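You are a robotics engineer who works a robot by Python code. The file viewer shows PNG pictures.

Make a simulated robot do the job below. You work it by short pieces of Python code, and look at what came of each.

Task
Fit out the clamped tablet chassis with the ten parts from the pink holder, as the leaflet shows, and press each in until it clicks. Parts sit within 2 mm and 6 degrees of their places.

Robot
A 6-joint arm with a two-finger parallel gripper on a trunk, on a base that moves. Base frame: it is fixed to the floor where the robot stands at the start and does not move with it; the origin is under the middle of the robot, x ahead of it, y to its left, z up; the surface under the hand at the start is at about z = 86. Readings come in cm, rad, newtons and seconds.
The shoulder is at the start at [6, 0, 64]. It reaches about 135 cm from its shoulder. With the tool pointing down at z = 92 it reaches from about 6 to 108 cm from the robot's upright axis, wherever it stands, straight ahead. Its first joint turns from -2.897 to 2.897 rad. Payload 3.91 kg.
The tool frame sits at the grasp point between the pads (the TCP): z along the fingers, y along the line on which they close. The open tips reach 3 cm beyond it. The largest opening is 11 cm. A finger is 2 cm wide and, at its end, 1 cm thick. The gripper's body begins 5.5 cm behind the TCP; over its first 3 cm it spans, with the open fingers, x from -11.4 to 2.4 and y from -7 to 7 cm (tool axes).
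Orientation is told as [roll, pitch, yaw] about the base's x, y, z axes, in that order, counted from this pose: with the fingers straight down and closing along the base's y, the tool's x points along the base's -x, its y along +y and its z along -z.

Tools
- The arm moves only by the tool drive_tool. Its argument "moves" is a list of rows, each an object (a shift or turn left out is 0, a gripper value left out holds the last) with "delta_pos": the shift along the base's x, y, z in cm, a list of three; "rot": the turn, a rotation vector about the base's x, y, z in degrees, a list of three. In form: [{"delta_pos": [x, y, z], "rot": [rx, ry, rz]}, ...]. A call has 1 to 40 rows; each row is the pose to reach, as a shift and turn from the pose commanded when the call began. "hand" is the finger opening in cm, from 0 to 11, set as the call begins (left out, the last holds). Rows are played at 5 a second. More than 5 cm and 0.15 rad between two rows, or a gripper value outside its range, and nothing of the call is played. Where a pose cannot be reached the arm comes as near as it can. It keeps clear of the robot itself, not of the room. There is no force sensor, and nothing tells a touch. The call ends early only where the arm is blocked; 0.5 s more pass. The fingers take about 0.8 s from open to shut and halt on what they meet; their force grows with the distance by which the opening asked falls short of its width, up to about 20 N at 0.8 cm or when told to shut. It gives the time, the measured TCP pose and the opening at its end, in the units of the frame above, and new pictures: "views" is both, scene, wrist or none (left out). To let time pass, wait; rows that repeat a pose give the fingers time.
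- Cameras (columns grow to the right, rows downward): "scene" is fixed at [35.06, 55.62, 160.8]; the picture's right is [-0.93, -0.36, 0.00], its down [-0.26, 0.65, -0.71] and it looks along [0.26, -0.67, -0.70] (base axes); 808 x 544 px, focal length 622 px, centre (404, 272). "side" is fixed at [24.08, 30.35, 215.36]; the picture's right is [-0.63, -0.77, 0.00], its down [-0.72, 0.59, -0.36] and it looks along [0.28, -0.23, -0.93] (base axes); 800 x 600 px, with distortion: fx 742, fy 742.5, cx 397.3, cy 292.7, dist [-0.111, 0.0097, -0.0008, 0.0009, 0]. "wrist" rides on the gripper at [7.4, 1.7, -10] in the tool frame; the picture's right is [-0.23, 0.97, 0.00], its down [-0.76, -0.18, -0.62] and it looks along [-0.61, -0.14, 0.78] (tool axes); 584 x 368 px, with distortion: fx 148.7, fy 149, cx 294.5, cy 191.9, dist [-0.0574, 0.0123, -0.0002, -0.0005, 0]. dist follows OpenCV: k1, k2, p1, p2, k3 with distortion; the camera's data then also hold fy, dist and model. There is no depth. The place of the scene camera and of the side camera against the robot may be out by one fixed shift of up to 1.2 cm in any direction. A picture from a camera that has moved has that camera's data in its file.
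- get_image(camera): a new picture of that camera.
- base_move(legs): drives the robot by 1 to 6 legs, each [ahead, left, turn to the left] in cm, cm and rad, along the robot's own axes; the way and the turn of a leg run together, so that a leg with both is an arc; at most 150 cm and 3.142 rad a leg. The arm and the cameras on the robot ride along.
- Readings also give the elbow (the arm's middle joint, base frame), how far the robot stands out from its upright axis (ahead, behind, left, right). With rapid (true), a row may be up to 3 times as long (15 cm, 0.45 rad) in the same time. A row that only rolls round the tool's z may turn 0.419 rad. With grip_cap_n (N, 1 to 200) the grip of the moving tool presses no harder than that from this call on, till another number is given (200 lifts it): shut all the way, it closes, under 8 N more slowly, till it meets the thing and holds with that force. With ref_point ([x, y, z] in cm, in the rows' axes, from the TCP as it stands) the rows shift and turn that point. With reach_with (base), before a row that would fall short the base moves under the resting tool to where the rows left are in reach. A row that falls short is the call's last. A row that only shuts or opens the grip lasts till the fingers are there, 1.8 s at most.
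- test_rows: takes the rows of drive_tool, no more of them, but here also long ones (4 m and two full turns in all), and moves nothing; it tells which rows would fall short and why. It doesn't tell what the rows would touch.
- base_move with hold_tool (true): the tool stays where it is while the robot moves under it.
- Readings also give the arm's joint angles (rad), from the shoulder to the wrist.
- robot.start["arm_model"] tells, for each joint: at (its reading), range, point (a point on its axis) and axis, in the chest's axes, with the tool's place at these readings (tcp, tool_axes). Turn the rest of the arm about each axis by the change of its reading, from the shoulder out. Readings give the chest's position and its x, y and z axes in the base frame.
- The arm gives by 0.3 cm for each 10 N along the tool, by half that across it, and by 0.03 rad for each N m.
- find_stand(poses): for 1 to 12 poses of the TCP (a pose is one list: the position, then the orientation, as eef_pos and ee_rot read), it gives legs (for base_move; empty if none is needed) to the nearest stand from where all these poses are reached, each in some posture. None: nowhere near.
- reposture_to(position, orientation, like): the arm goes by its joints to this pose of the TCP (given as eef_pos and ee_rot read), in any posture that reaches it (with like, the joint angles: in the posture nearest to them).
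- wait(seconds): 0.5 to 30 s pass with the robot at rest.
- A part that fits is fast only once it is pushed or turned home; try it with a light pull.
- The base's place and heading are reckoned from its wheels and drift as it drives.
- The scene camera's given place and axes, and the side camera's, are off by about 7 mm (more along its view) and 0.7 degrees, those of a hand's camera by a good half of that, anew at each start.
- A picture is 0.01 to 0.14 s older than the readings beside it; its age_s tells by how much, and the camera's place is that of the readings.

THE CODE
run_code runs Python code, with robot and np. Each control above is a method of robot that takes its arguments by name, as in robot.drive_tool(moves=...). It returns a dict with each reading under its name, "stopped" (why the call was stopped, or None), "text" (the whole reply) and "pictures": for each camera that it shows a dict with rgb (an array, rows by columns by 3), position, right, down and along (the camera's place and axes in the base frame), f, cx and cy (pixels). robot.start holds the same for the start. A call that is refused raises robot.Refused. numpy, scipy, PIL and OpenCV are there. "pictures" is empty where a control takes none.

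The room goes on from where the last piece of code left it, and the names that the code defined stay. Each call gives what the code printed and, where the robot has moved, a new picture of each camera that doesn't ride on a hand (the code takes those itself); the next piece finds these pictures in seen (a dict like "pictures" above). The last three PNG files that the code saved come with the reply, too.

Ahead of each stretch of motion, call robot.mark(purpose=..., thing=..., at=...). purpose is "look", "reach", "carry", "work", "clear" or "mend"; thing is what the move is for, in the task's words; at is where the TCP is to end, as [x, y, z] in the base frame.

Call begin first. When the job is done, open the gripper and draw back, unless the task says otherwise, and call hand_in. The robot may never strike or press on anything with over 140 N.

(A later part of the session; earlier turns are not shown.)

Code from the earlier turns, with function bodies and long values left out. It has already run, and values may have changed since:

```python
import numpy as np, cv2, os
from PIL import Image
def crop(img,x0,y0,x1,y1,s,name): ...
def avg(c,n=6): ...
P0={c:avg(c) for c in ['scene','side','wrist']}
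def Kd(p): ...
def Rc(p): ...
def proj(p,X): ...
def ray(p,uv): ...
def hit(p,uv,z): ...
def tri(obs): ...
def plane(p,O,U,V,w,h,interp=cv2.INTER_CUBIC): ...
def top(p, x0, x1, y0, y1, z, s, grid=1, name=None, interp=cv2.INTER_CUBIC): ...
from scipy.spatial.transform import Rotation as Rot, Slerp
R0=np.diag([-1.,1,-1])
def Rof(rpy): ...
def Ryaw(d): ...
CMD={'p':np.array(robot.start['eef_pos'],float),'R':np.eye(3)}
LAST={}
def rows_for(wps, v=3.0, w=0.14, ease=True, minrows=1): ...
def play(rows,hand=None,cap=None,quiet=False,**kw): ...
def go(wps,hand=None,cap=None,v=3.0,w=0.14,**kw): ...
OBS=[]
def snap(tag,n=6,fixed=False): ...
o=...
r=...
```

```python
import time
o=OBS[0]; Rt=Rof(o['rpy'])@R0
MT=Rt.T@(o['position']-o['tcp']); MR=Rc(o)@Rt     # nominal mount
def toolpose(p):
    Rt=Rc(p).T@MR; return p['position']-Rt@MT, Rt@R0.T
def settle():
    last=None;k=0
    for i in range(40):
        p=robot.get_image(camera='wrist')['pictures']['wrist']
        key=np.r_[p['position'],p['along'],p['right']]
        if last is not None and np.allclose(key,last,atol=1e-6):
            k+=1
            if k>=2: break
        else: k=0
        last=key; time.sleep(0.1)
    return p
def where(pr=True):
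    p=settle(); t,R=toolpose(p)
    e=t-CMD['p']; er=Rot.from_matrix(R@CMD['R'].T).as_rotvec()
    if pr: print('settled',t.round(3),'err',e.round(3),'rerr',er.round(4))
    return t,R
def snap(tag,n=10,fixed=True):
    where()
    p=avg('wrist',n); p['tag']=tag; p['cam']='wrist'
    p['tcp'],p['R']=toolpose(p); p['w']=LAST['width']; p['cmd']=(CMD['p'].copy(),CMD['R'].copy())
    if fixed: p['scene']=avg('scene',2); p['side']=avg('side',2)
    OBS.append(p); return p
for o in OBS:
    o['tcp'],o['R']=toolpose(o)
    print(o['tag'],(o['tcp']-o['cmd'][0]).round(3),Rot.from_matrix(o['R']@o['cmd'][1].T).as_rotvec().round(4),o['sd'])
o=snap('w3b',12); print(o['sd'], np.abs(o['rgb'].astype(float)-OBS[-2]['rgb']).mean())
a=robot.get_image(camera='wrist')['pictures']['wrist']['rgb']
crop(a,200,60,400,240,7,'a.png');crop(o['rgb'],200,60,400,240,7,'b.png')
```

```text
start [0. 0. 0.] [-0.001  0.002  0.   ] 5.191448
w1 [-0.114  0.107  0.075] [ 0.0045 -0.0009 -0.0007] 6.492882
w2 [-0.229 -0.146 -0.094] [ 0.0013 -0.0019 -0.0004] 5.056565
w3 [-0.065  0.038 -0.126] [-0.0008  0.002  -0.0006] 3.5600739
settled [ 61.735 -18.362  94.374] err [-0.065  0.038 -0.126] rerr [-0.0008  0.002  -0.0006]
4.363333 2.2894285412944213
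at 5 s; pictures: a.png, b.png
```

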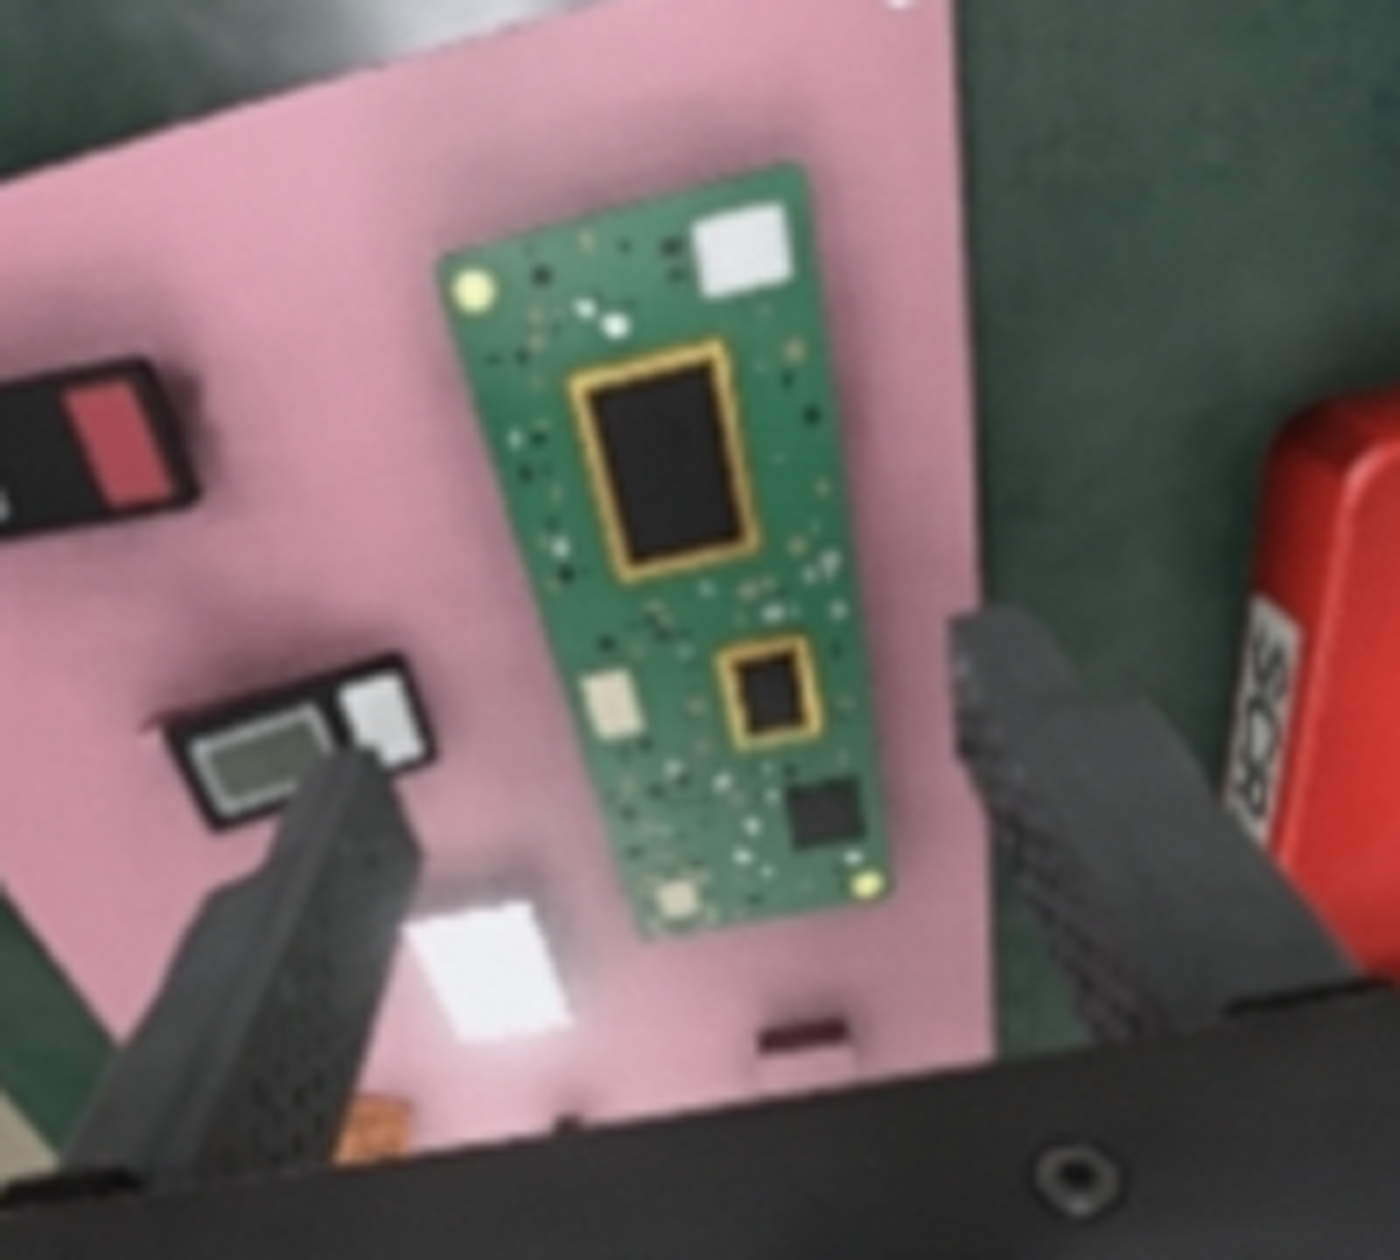

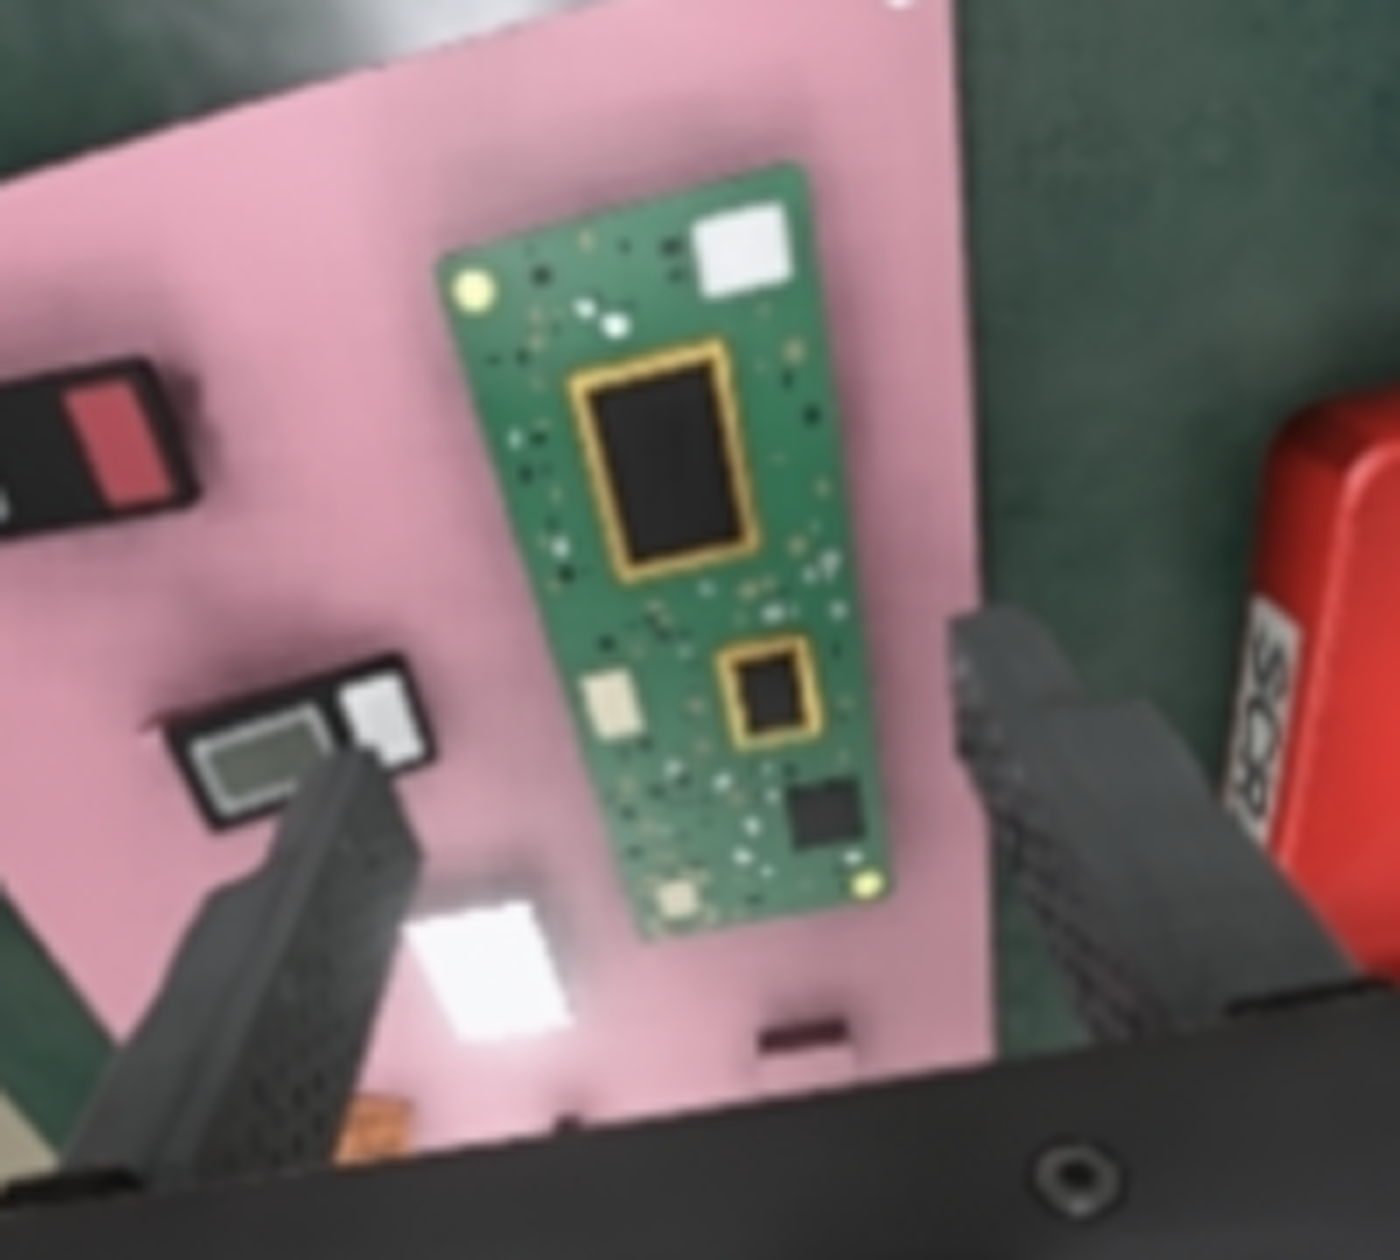

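```python
from scipy.optimize import least_squares
from scipy import ndimage as ndi
V={}   # views, with adjustable poses
def addview(name,p,kind):
    q=dict(p); q['kind']=kind; q['pos0']=np.array(p['position'],float); q['R0']=Rc(p); V[name]=q; return q
addview('scene',P0['scene'],'scene'); addview('side',OBS[1]['side'],'side')
for o in OBS:
    if o['tag']!='w3': addview(o['tag'],o,'wrist')
def setpose(q,pos,R): q['position']=pos; q['right'],q['down'],q['along']=R
def patch(q,X,h,res,ax=None):
    n=int(round(h/res)); ax=np.eye(3) if ax is None else ax
    return plane(q,X-n*res*ax[0]-n*res*ax[1],ax[0]*res,ax[1]*res,2*n+1,2*n+1).astype(np.float32)
def feat(im,sig):
    g=ndi.gaussian_filter(im,(sig,sig,0)); return g
def match(qr,q,X,h,srch,res=0.03,ax=None):
    ax=np.eye(3) if ax is None else ax
    T=patch(qr,X,h,res,ax); S=patch(q,X,h+srch,res,ax)
    T=feat(T,2); S=feat(S,2)
    m=cv2.matchTemplate(S,T,cv2.TM_CCOEFF_NORMED); j,i=np.unravel_index(m.argmax(),m.shape)
    if not(0<j<m.shape[0]-1 and 0<i<m.shape[1]-1): return None,0
    dx=(m[j,i-1]-m[j,i+1])/(2*(m[j,i-1]-2*m[j,i]+m[j,i+1])); dy=(m[j-1,i]-m[j+1,i])/(2*(m[j-1,i]-2*m[j,i]+m[j+1,i]))
    s=(np.array([i+dx,j+dy])-(np.array(m.shape[::-1])-1)/2)*res
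    return proj(q,X+s[0]*ax[0]+s[1]*ax[1]),m.max()
PT={}
def addpt(name,ref,xy,z,h,views,zr=87):
    uv=proj(V[ref],[xy[0],xy[1],zr]); PT[name]=dict(ref=ref,uv=uv,X=hit(V[ref],uv,z)[0],h=h,views=views,obs={ref:uv})
A=['scene','side','start','w1','w2','w3b']
ex=lambda *a:[v for v in A if v not in a]
addpt('dotA','w1',(60.5,-11.8),87.3,.6,A); addpt('chipB','w1',(62.5,-15),87.3,2.0,ex('start')); addpt('chipS','w1',(63,-19.3),87.3,1.4,A)
addpt('connW','w1',(64.3,-12.5),87.3,.9,ex('start')); addpt('connC','w1',(60.2,-18.6),87.3,1.0,A); addpt('sock','w1',(60,-23.2),87.3,.8,A)
addpt('dotB','start',(63.4,-24.3),87.3,.6,ex('w1')); addpt('chipK','start',(63,-22.4),87.3,1.0,ex('w1'))
addpt('scr1','w1',(66.6,-10.6),86.3,.9,ex('start')); addpt('scr2','w1',(63.8,-38.4),86.3,.9,ex('w2','w3b','side'))
addpt('red','w1',(54.6,-11.8),87.6,1.0,A); addpt('grille','start',(50.9,-11.6),87.6,1.4,ex('w1','w2'))
addpt('cam','w1',(58.2,-32.7),86.8,.8,ex('w3b'))
addpt('flexA','w1',(54.8,-30.2),87.4,.7,ex('w3b','w2')); 
addpt('shB','w1',(55.5,-24),87.4,2.2,A);addpt('shS','w1',(49.4,-23.2),87.4,1.7,ex('w3b'))
addpt('hc1','start',(46.9,-8.9),86.3,1.2,ex('w1','w2')); addpt('hc2','start',(44.1,-37.3),86.3,1.2,ex('w3b','w2','side'))
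for n,xy,h in [('pk_cam',(64.3,2.1),1.3),('pk_blue',(60,0.5),2.1),('pk_spR',(53,0.9),2.6),('pk_mb1',(66,5.2),1.5),('pk_mb2',(60.7,5.5),1.0),('pk_mb3',(66.6,17.3),1.0),('pk_mb4',(61.6,17.6),1.0),('pk_coin',(62.4,20.4),1.3)]:
    addpt(n,'start',xy,87.6,h,['scene','side','start'])
def rematch(srch,thr=0.7,pr=False,only=None):
    for n,d in PT.items():
        if only and n not in only: continue
        qr=V[d['ref']]; X=hit(qr,d['uv'],d['X'][2])[0]; d['obs']={d['ref']:d['uv']}; s=''
        for v in d['views']:
            if v==d['ref']: continue
            uv,c=match(qr,V[v],X,d['h'],srch if V[v]['kind']=='wrist' or srch<1 else srch+1.2)
            s+=f' {v}:{c:.2f}'
            if c>thr: d['obs'][v]=uv
        if pr: print(n,s)
rematch(1.2,pr=True)
```

```text
dotA  scene:0.57 side:0.85 start:0.87 w2:0.84 w3b:0.86
chipB  scene:0.90 side:0.95 w2:0.94 w3b:0.95
chipS  scene:0.86 side:0.93 start:0.92 w2:0.95 w3b:0.90
connW  scene:0.95 side:0.97 w2:0.98 w3b:0.97
connC  scene:0.96 side:0.98 start:0.98 w2:0.98 w3b:0.95
sock  scene:0.76 side:0.93 start:0.94 w2:0.97 w3b:0.89
dotB  scene:0.81 side:0.84 w2:0.88 w3b:0.00
chipK  scene:0.87 side:0.94 w2:0.95 w3b:0.89
scr1  scene:0.97 side:0.99 w2:0.99 w3b:0.97
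scr2  scene:0.94 start:1.00
red  scene:0.93 side:0.95 start:0.95 w2:0.85 w3b:0.67
grille  scene:0.00 side:0.72 w3b:0.52
cam  scene:0.82 side:0.87 start:0.96 w2:0.88
flexA  scene:0.91 side:0.95 start:0.91
shB  scene:0.60 side:0.68 start:0.00 w2:0.00 w3b:0.00
shS  scene:0.81 side:0.45 start:0.94 w2:0.91
hc1  scene:0.89 side:0.89 w3b:0.92
hc2  scene:0.98 w1:0.88
pk_cam  scene:0.87 side:0.94
pk_blue  scene:0.93 side:0.94
pk_spR  scene:0.89 side:0.82
pk_mb1  scene:0.93 side:0.93
pk_mb2  scene:0.93 side:0.96
pk_mb3  scene:0.93 side:0.96
pk_mb4  scene:0.88 side:0.92
pk_coin  scene:0.77 side:0.85
at 5 s; pictures: none, as the robot has not moved
```

```python
del PT['shB'],PT['shS'],PT['grille']
CAL={'mt':np.zeros(3),'mr':np.zeros(3)}
def campose_from_tool(t,R,mt,mr):
    Rt=R@R0
    return t+Rt@(MT+mt), Rot.from_rotvec(mr).as_matrix()@MR@Rt.T
def ba(sp=0.08,sr=0.002,pr=True,base='read',mt_prior=(np.zeros(3),np.array([.4,.4,.4]))):
    wv=[v for v in V if V[v]['kind']=='wrist' and any(v in d['obs'] for d in PT.values())]; fv=[v for v in ('scene','side')]
    pn=[n for n in PT if len(PT[n]['obs'])>=2]
    x0=np.r_[CAL['mt'],CAL['mr'],np.zeros(6*len(wv)+12),np.concatenate([PT[n]['X'] for n in pn])]
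    ob={v:([i for i,n in enumerate(pn) if v in PT[n]['obs']],np.array([PT[n]['obs'][v] for n in pn if v in PT[n]['obs']])) for v in wv+fv}
    def apply(x):
        mt,mr=x[:3],x[3:6]; k=6
        for v in wv:
            q=V[v]; d=x[k:k+6]; k+=6
            t,R=(q['tcp'],q['R']) if base=='read' else q['cmd']
            q['T']=(t+d[:3],Rot.from_rotvec(d[3:]).as_matrix()@R)
            setpose(q,*campose_from_tool(*q['T'],mt,mr))
        for v in fv:
            q=V[v]; d=x[k:k+6]; k+=6
            setpose(q,q['pos0']+d[:3],Rot.from_rotvec(d[3:]).as_matrix()@q['R0'])
        return x[k:].reshape(-1,3)
    def f(x):
        X=apply(x); r=[(x[:3]-mt_prior[0])/mt_prior[1],x[3:6]/.008]; k=6
        for v in wv: r+=[x[k:k+3]/sp,x[k+3:k+6]/sr]; k+=6
        for v in fv: r+=[x[k:k+3]/1.0,x[k+3:k+6]/.013]; k+=6
        for v in wv+fv:
            e=(proj(V[v],X[ob[v][0]])-ob[v][1]).ravel()/0.15
            r.append(np.sign(e)*np.sqrt(2*(np.sqrt(1+e*e)-1)))
        return np.concatenate(r)
    s=least_squares(f,x0,x_scale='jac'); X=apply(s.x)
    CAL['mt'],CAL['mr']=s.x[:3],s.x[3:6]
    for n,x in zip(pn,X): PT[n]['X']=x
    if pr:
        cov=np.sqrt(np.diag(np.linalg.inv(s.jac.T@s.jac)))
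        print('cost',s.cost,'mount',s.x[:3].round(3),cov[:3].round(3),s.x[3:6].round(4),cov[3:6].round(4))
        for i,v in enumerate(wv+fv):
            e=proj(V[v],X[ob[v][0]])-ob[v][1]
            extra=''
            if v in wv: extra=f"vs read {(V[v]['T'][0]-V[v]['tcp']).round(3)} vs cmd {(V[v]['T'][0]-V[v]['cmd'][0]).round(3)}"
            print(v,s.x[6+6*i:9+6*i].round(3),s.x[9+6*i:12+6*i].round(4),'n',len(e),'med',np.median(np.linalg.norm(e,axis=1)).round(2),extra)
ba(pr=False); rematch(.4,.75); ba(pr=False); rematch(.3,.8); ba(base='cmd'); ba()
for n,d in PT.items(): print(n,d['X'].round(2),{v:np.linalg.norm(proj(V[v],d['X'])-u).round(2).item() for v,u in d['obs'].items()})
```

```text
cost 31.59988468730234 mount [-0.685 -0.328  0.072] [0.119 0.119 0.364] [ 0.0014 -0.0021 -0.0026] [0.0032 0.0037 0.0046]
start [ 0.049 -0.024  0.001] [-0.0008 -0.001   0.0002] n 20 med 0.11 vs read [ 0.049 -0.024  0.001] vs cmd [ 0.049 -0.024  0.001]
w1 [-0.012  0.098  0.024] [0.0005 0.     0.    ] n 12 med 0.06 vs read [ 0.101 -0.009 -0.051] vs cmd [-0.012  0.098  0.024]
w2 [-0.062 -0.08   0.035] [ 0.0014  0.0002 -0.0004] n 11 med 0.07 vs read [0.167 0.067 0.129] vs cmd [-0.062 -0.08   0.035]
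w3b [ 0.023  0.006 -0.064] [-0.0006 -0.0001  0.0002] n 9 med 0.06 vs read [ 0.088 -0.033  0.062] vs cmd [ 0.023  0.006 -0.064]
scene [ 0.143  0.318 -0.199] [-0.01   -0.0079  0.0105] n 20 med 0.07 
side [ 0.298 -0.343  0.646] [-0.003   0.0029  0.0054] n 21 med 0.06 
cost 30.949209285326525 mount [-0.63  -0.274  0.109] [0.119 0.12  0.364] [ 0.0014 -0.0002 -0.0025] [0.0032 0.0037 0.0046]
start [0.015 0.015 0.005] [ 0.0007 -0.0006 -0.0005] n 20 med 0.11 vs read [0.015 0.015 0.005] vs cmd [0.015 0.015 0.005]
w1 [-0.01  -0.035 -0.079] [-0.0018  0.0006  0.0004] n 12 med 0.06 vs read [-0.01  -0.035 -0.079] vs cmd [-0.123  0.072 -0.004]
w2 [0.028 0.041 0.069] [ 0.0018 -0.0001 -0.0003] n 11 med 0.06 vs read [0.028 0.041 0.069] vs cmd [-0.202 -0.105 -0.024]
w3b [-0.036 -0.024  0.001] [-0.0006 -0.0003  0.0003] n 9 med 0.06 vs read [-0.036 -0.024  0.001] vs cmd [-0.101  0.015 -0.126]
scene [ 0.164  0.532 -0.108] [-0.0092 -0.0096  0.0103] n 20 med 0.08 
side [ 0.244 -0.18   0.769] [-0.0025  0.0023  0.0041] n 21 med 0.07 
dotA [ 60.58 -12.76  87.69] {'w1': 0.2, 'side': 0.03, 'start': 0.27, 'w2': 0.18, 'w3b': 0.03}
chipB [ 62.45 -15.91  87.85] {'w1': 0.05, 'scene': 0.07, 'side': 0.05, 'w2': 0.03, 'w3b': 0.09}
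chipS [ 62.92 -20.02  87.85] {'w1': 0.04, 'scene': 0.01, 'side': 0.05, 'start': 0.09, 'w2': 0.03, 'w3b': 0.06}
connW [ 64.19 -13.49  87.83] {'w1': 0.08, 'scene': 0.1, 'side': 0.04, 'w2': 0.05, 'w3b': 0.05}
connC [ 60.26 -19.35  87.82] {'w1': 0.06, 'scene': 0.12, 'side': 0.08, 'start': 0.07, 'w2': 0.06, 'w3b': 0.19}
sock [ 60.06 -23.76  87.81] {'w1': 0.03, 'side': 0.06, 'start': 0.08, 'w2': 0.05, 'w3b': 0.12}
dotB [ 63.76 -24.56  87.69] {'start': 0.04, 'scene': 0.1, 'side': 0.09, 'w2': 0.09}
chipK [ 63.38 -22.73  87.7 ] {'start': 0.16, 'scene': 0.09, 'side': 0.06, 'w2': 0.11, 'w3b': 0.19}
scr1 [ 67.11 -11.19  86.72] {'w1': 0.04, 'scene': 0.05, 'side': 0.06, 'w2': 0.03, 'w3b': 0.01}
scr2 [ 64.33 -39.14  86.68] {'w1': 0.07, 'scene': 0.02, 'start': 0.05}
red [ 54.88 -12.88  87.92] {'w1': 0.35, 'scene': 0.09, 'side': 0.1, 'start': 0.09, 'w2': 0.41}
cam [ 58.54 -33.21  87.09] {'w1': 0.02, 'scene': 0.11, 'side': 0.07, 'start': 0.07, 'w2': 0.18}
flexA [ 55.09 -30.5   87.7 ] {'w1': 0.19, 'scene': 0.04, 'side': 0.05, 'start': 0.32}
hc1 [47.71 -8.97 86.72] {'start': 0.32, 'scene': 0.25, 'side': 0.04, 'w3b': 0.01}
hc2 [ 44.79 -37.62  86.49] {'start': 0.12, 'scene': 0.09, 'w1': 0.16}
pk_cam [64.72  1.32 87.69] {'start': 0.07, 'scene': 0.05, 'side': 0.15}
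pk_blue [60.46 -0.31 87.77] {'start': 0.06, 'scene': 0.05, 'side': 0.07}
pk_spR [53.6   0.09 87.74] {'start': 0.23, 'scene': 0.08, 'side': 0.15}
pk_mb1 [66.41  4.33 87.76] {'start': 0.14, 'scene': 0.12, 'side': 0.11}
pk_mb2 [61.22  4.61 87.77] {'start': 0.18, 'scene': 0.03, 'side': 0.19}
pk_mb3 [66.92 16.06 87.82] {'start': 0.17, 'scene': 0.04, 'side': 0.1}
pk_mb4 [62.12 16.43 87.81] {'start': 0.18, 'scene': 0.01, 'side': 0.14}
pk_coin [62.87 19.14 87.81] {'start': 0.01, 'side': 0.01}
at 5 s; pictures: none, as the robot has not moved
```

```python
def overlay(q,segs,box,s,name=None,col=(255,255,0),gain=1.0):
    x0,y0,x1,y1=[int(b) for b in box]
    a=cv2.resize(q['rgb'][y0:y1,x0:x1],None,fx=s,fy=s,interpolation=cv2.INTER_CUBIC)
    if gain!=1: a=(255*(a/255.)**(1/gain)).astype(np.uint8)
    a=np.ascontiguousarray(a)
    for sg in segs:
        c=col
        if isinstance(sg,tuple): sg,c=sg
        sg=np.array(sg,float)
        pts=np.concatenate([np.linspace(sg[i],sg[i+1],8) for i in range(len(sg)-1)])
        uv=(proj(q,pts)-[x0,y0]+.5)*s-.5
        cv2.polylines(a,[np.round(uv*16).astype(np.int32)],False,c,1,cv2.LINE_AA,4)
    if name: Image.fromarray(a).save(name)
    return a
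def fingers(t,R,w,th=1.0):
    Rt=R@R0; out=[]
    for sg in (1,-1):
        y0=sg*w/2;y1=sg*(w/2+th)
        out.append(t+np.array([[1,y0,3],[-1,y0,3],[-1,y1,3],[1,y1,3],[1,y0,3]])@Rt.T)
        out.append(t+np.array([[1,y0,3],[1,y0,-4]])@Rt.T); out.append(t+np.array([[-1,y0,3],[-1,y0,-4]])@Rt.T)
    return out
q=V['w2']; a=overlay(q,fingers(*q['T'],7.5),(205,130,400,240),8,gain=1.6)
q=V['start']; b=overlay(q,fingers(*q['T'],11),(205,130,400,240),8,gain=1.6)
Image.fromarray(a).save('a.png');Image.fromarray(b).save('b.png')
q=dict(V['scene']); q['rgb']=V['w3b']['scene']['rgb']
overlay(q,fingers(*V['w3b']['T'],7.5),(370,185,470,265),14,'c.png',gain=1.3);
```

```text
at 5 s; pictures: a.png, b.png, c.png
```

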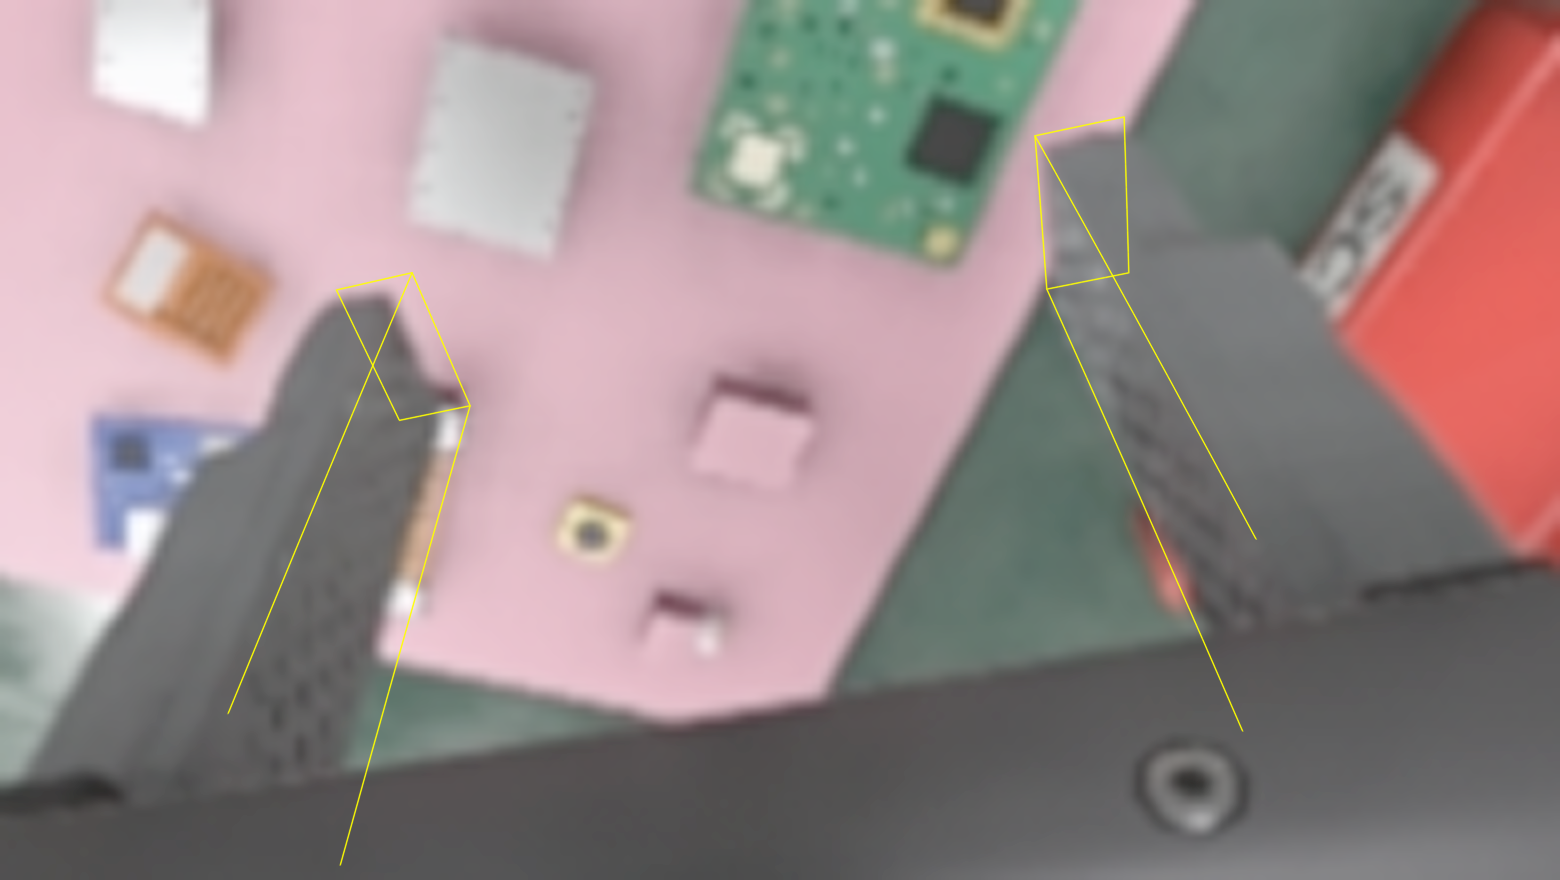

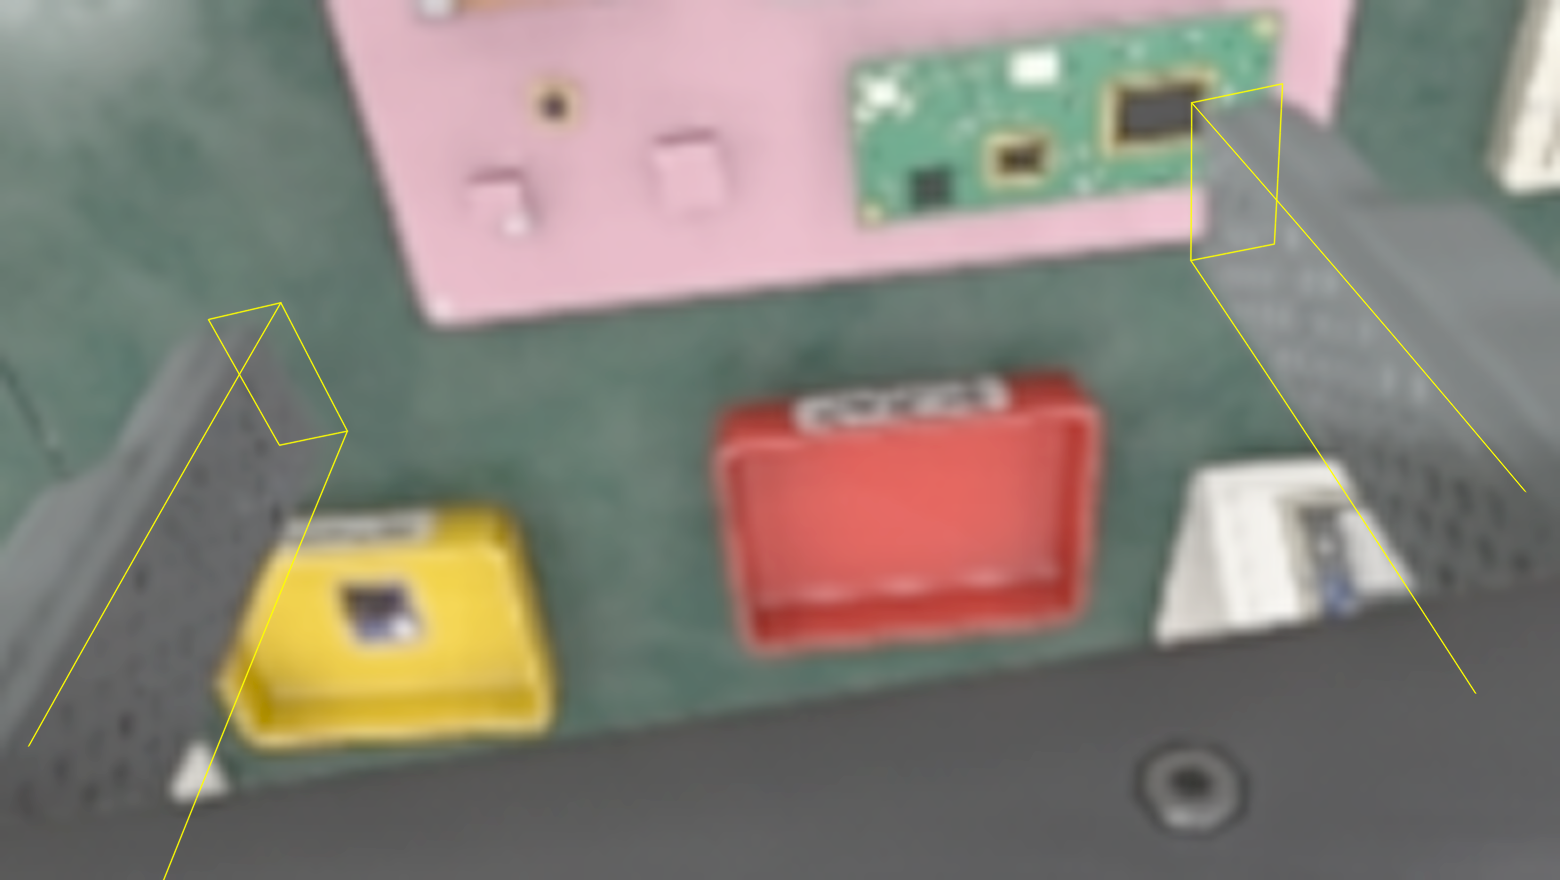

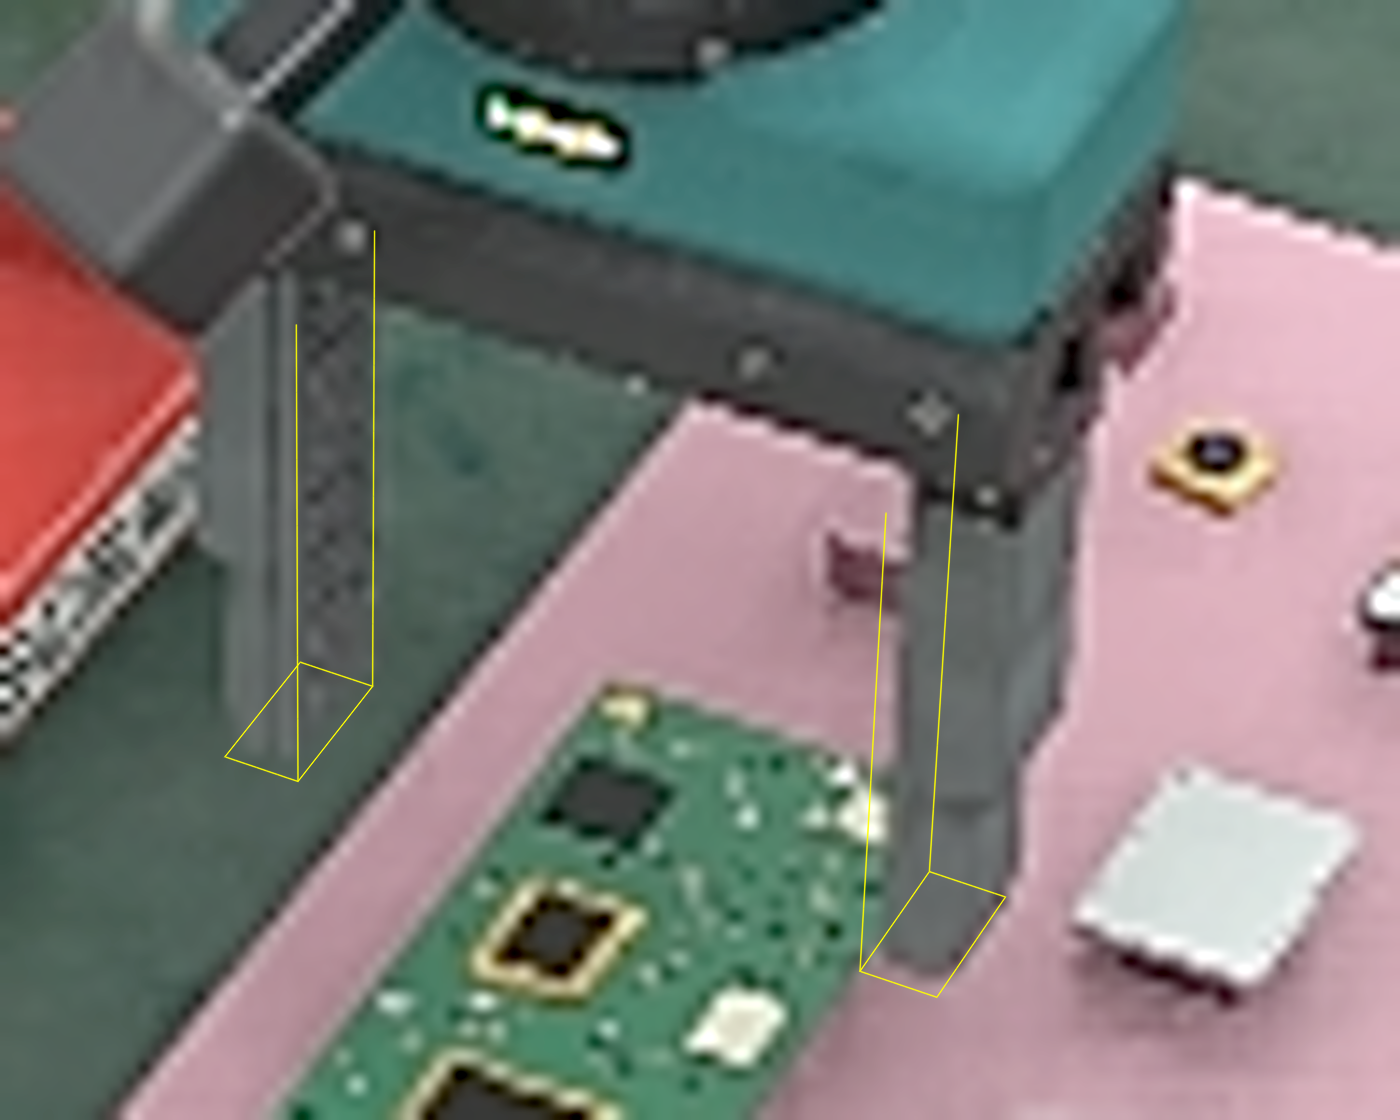

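```python
def samp(q,uv):
    if 'f32' not in q or q.get('_id')!=id(q['rgb']):
        q['f32']=np.stack([ndi.spline_filter(q['rgb'][...,c].astype(np.float64),3) for c in range(3)],-1); q['_id']=id(q['rgb'])
    return np.stack([ndi.map_coordinates(q['f32'][...,c],[uv[...,1],uv[...,0]],order=3,prefilter=False,mode='nearest') for c in range(3)],-1)
LUM=np.array([.3,.59,.11])
def edges(q,A,B,n=None,rng=2.5,trim=0.12,minc=12,pol=0,chan=None):
    # finds the image edge near the 3D segment A-B; returns params s, pixel, normal, strength
    A=np.array(A,float);B=np.array(B,float)
    L=np.linalg.norm(proj(q,A)-proj(q,B)); n=n or int(np.clip(L*(1-2*trim)/1.2,3,40))
    s=np.linspace(trim,1-trim,n); X=A+s[:,None]*(B-A); uv=proj(q,X)
    t=proj(q,X+1e-3*(B-A))-uv; t/=np.linalg.norm(t,axis=1,keepdims=True); nn=np.c_[t[:,1],-t[:,0]]
    ds=np.arange(-rng-.5,rng+.51,.1)
    pr=sum(samp(q,uv[:,None]+nn[:,None]*ds[None,:,None]+t[:,None]*k) for k in(-.5,0,.5))/3
    d=pr[:,10:]-pr[:,:-10]
    if chan is not None: g=d@np.array(chan,float); g=g*pol if pol else abs(g)
    elif pol: g=(d@LUM)*pol
    else: g=np.sqrt((d@LUM)**2+0.08*(d**2).sum(-1))
    dd=ds[5:-5]; out=[]
    H,W=q['rgb'].shape[:2]
    for i in range(n):
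        if not(3<uv[i,0]<W-4 and 3<uv[i,1]<H-4): continue
        k=g[i].argmax()
        if 0<k<len(dd)-1 and g[i,k]>minc:
            o=dd[k]+.1*(g[i,k-1]-g[i,k+1])/(2*(g[i,k-1]-2*g[i,k]+g[i,k+1]))
            out.append((s[i],*(uv[i]+nn[i]*o),*nn[i],g[i,k],o))
    return np.array(out).reshape(-1,7)
def linedist(q,A,B,E):
    X=A+E[:,:1]*(B-A); return ((proj(q,X)-E[:,1:3])*E[:,3:5]).sum(1)
def toolcam(q,mt,mr):
    c=dict(q); setpose(c,MT+mt,Rot.from_rotvec(mr).as_matrix()@MR); return c
def fsegs(w,a,dl,zt=3.0,a2=None):
    a2=a if a2 is None else a2; S=[]
    for sg in(1,-1):
        y=sg*(w/2+dl)
        S+=[(np.array([a,y,zt]),np.array([-a,y,zt])),(np.array([-a,y,zt-.3]),np.array([-a2,y,-2.5])),(np.array([a,y+sg*.1,zt]),np.array([a,y+sg*.7,zt]))]
    return S
for v in ['start','w1','w2','w3b']:
    q=V[v]; c=toolcam(q,CAL['mt'],CAL['mr'])
    for k,(A_,B_) in enumerate(fsegs(q['w'],.9,.15)):
        E=edges(c,A_,B_,rng=3.5)
        print(v,k,len(E),E[::max(1,len(E)//7),6].round(1))
```

```text
start 0 8 [-0.6 -2.7 -0.4 -0.1  0.  -0.  -0.1 -0.2]
start 1 25 [-1.7 -1.8 -1.9 -1.9 -2.1 -1.9 -2.2 -1.5 -1.9]
start 2 3 [-0.2  0.1  0.1]
start 3 0 []
start 4 21 [ 2.2 -0.5 -0.4 -0.7 -0.5 -0.4 -0.6]
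start 5 0 []
w1 0 10 [-1.1 -1.  -1.4 -0.9 -0.7 -1.2 -1.1 -0.8 -0.8 -0.8]
w1 1 14 [-2.2 -1.6 -2.1 -1.9 -2.2 -1.5 -2. ]
w1 2 3 [2.  2.5 3. ]
w1 3 10 [-2.1 -2.  -2.  -2.1 -2.  -2.  -2.1 -2.2 -2.1 -2.1]
w1 4 0 []
w1 5 3 [0.8 0.5 0.3]
w2 0 10 [-0.9 -0.9 -1.1 -1.1 -1.  -1.  -1.1 -1.  -0.9 -1.1]
w2 1 14 [-1.9 -2.4 -2.   0.3 -0.9 -0.1 -2.4]
w2 2 4 [-0.3 -0.1  0.2 -0.1]
w2 3 10 [-2.1 -2.1 -2.1 -2.2 -2.1 -2.1 -2.1 -2.  -1.3  0.5]
w2 4 24 [-0.8 -0.6 -0.6 -0.5 -0.6 -0.5 -0.7 -0.4]
w2 5 3 [0.9 0.5 0.3]
w3b 0 10 [-0.9 -1.1 -1.2 -1.3 -1.3 -1.1 -1.1 -1.  -0.9 -1. ]
w3b 1 13 [-1.6 -1.7 -1.7 -1.6 -1.6 -1.7 -1.7 -1.8 -2.4 -2.9 -3.4  0.6  1.1]
w3b 2 2 [-0.3 -0. ]
w3b 3 7 [-1.9 -1.9 -2.  -2.1 -2.2 -2.1 -2.1]
w3b 4 25 [-0.6 -0.6 -0.7 -0.5 -0.6 -0.5 -0.6 -0.4 -0.5]
w3b 5 2 [ 0.6 -0.2]
at 5 s; pictures: none, as the robot has not moved
```

```python
def enh(img,box,s,lo,hi,name=None):
    x0,y0,x1,y1=box
    a=cv2.resize(img[y0:y1,x0:x1].astype(np.float32),None,fx=s,fy=s,interpolation=cv2.INTER_CUBIC)
    a=np.clip((a-lo)/(hi-lo)*255,0,255).astype(np.uint8)
    if name: Image.fromarray(a).save(name)
    return a
big=avg('wrist',30)
a=enh(big['rgb'],(205,155,275,230),12,35,95); b=enh(big['rgb'],(325,135,400,210),12,35,95)
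Image.fromarray(np.hstack([a,b])).save('a.png')
a=enh(V['w1']['scene']['rgb'],(430,140,505,205),12,30,150); b=enh(P0['scene']['rgb'],(450,95,515,160),12,30,150)
Image.fromarray(np.hstack([a,b])).save('b.png')
a=enh(V['w2']['scene']['rgb'],(395,170,480,245),12,30,150); b=enh(P0['side']['rgb'],(510,165,560,240),12,30,170)
Image.fromarray(np.hstack([a,b])).save('c.png')
```

```text
at 5 s; pictures: a.png, b.png, c.png
```

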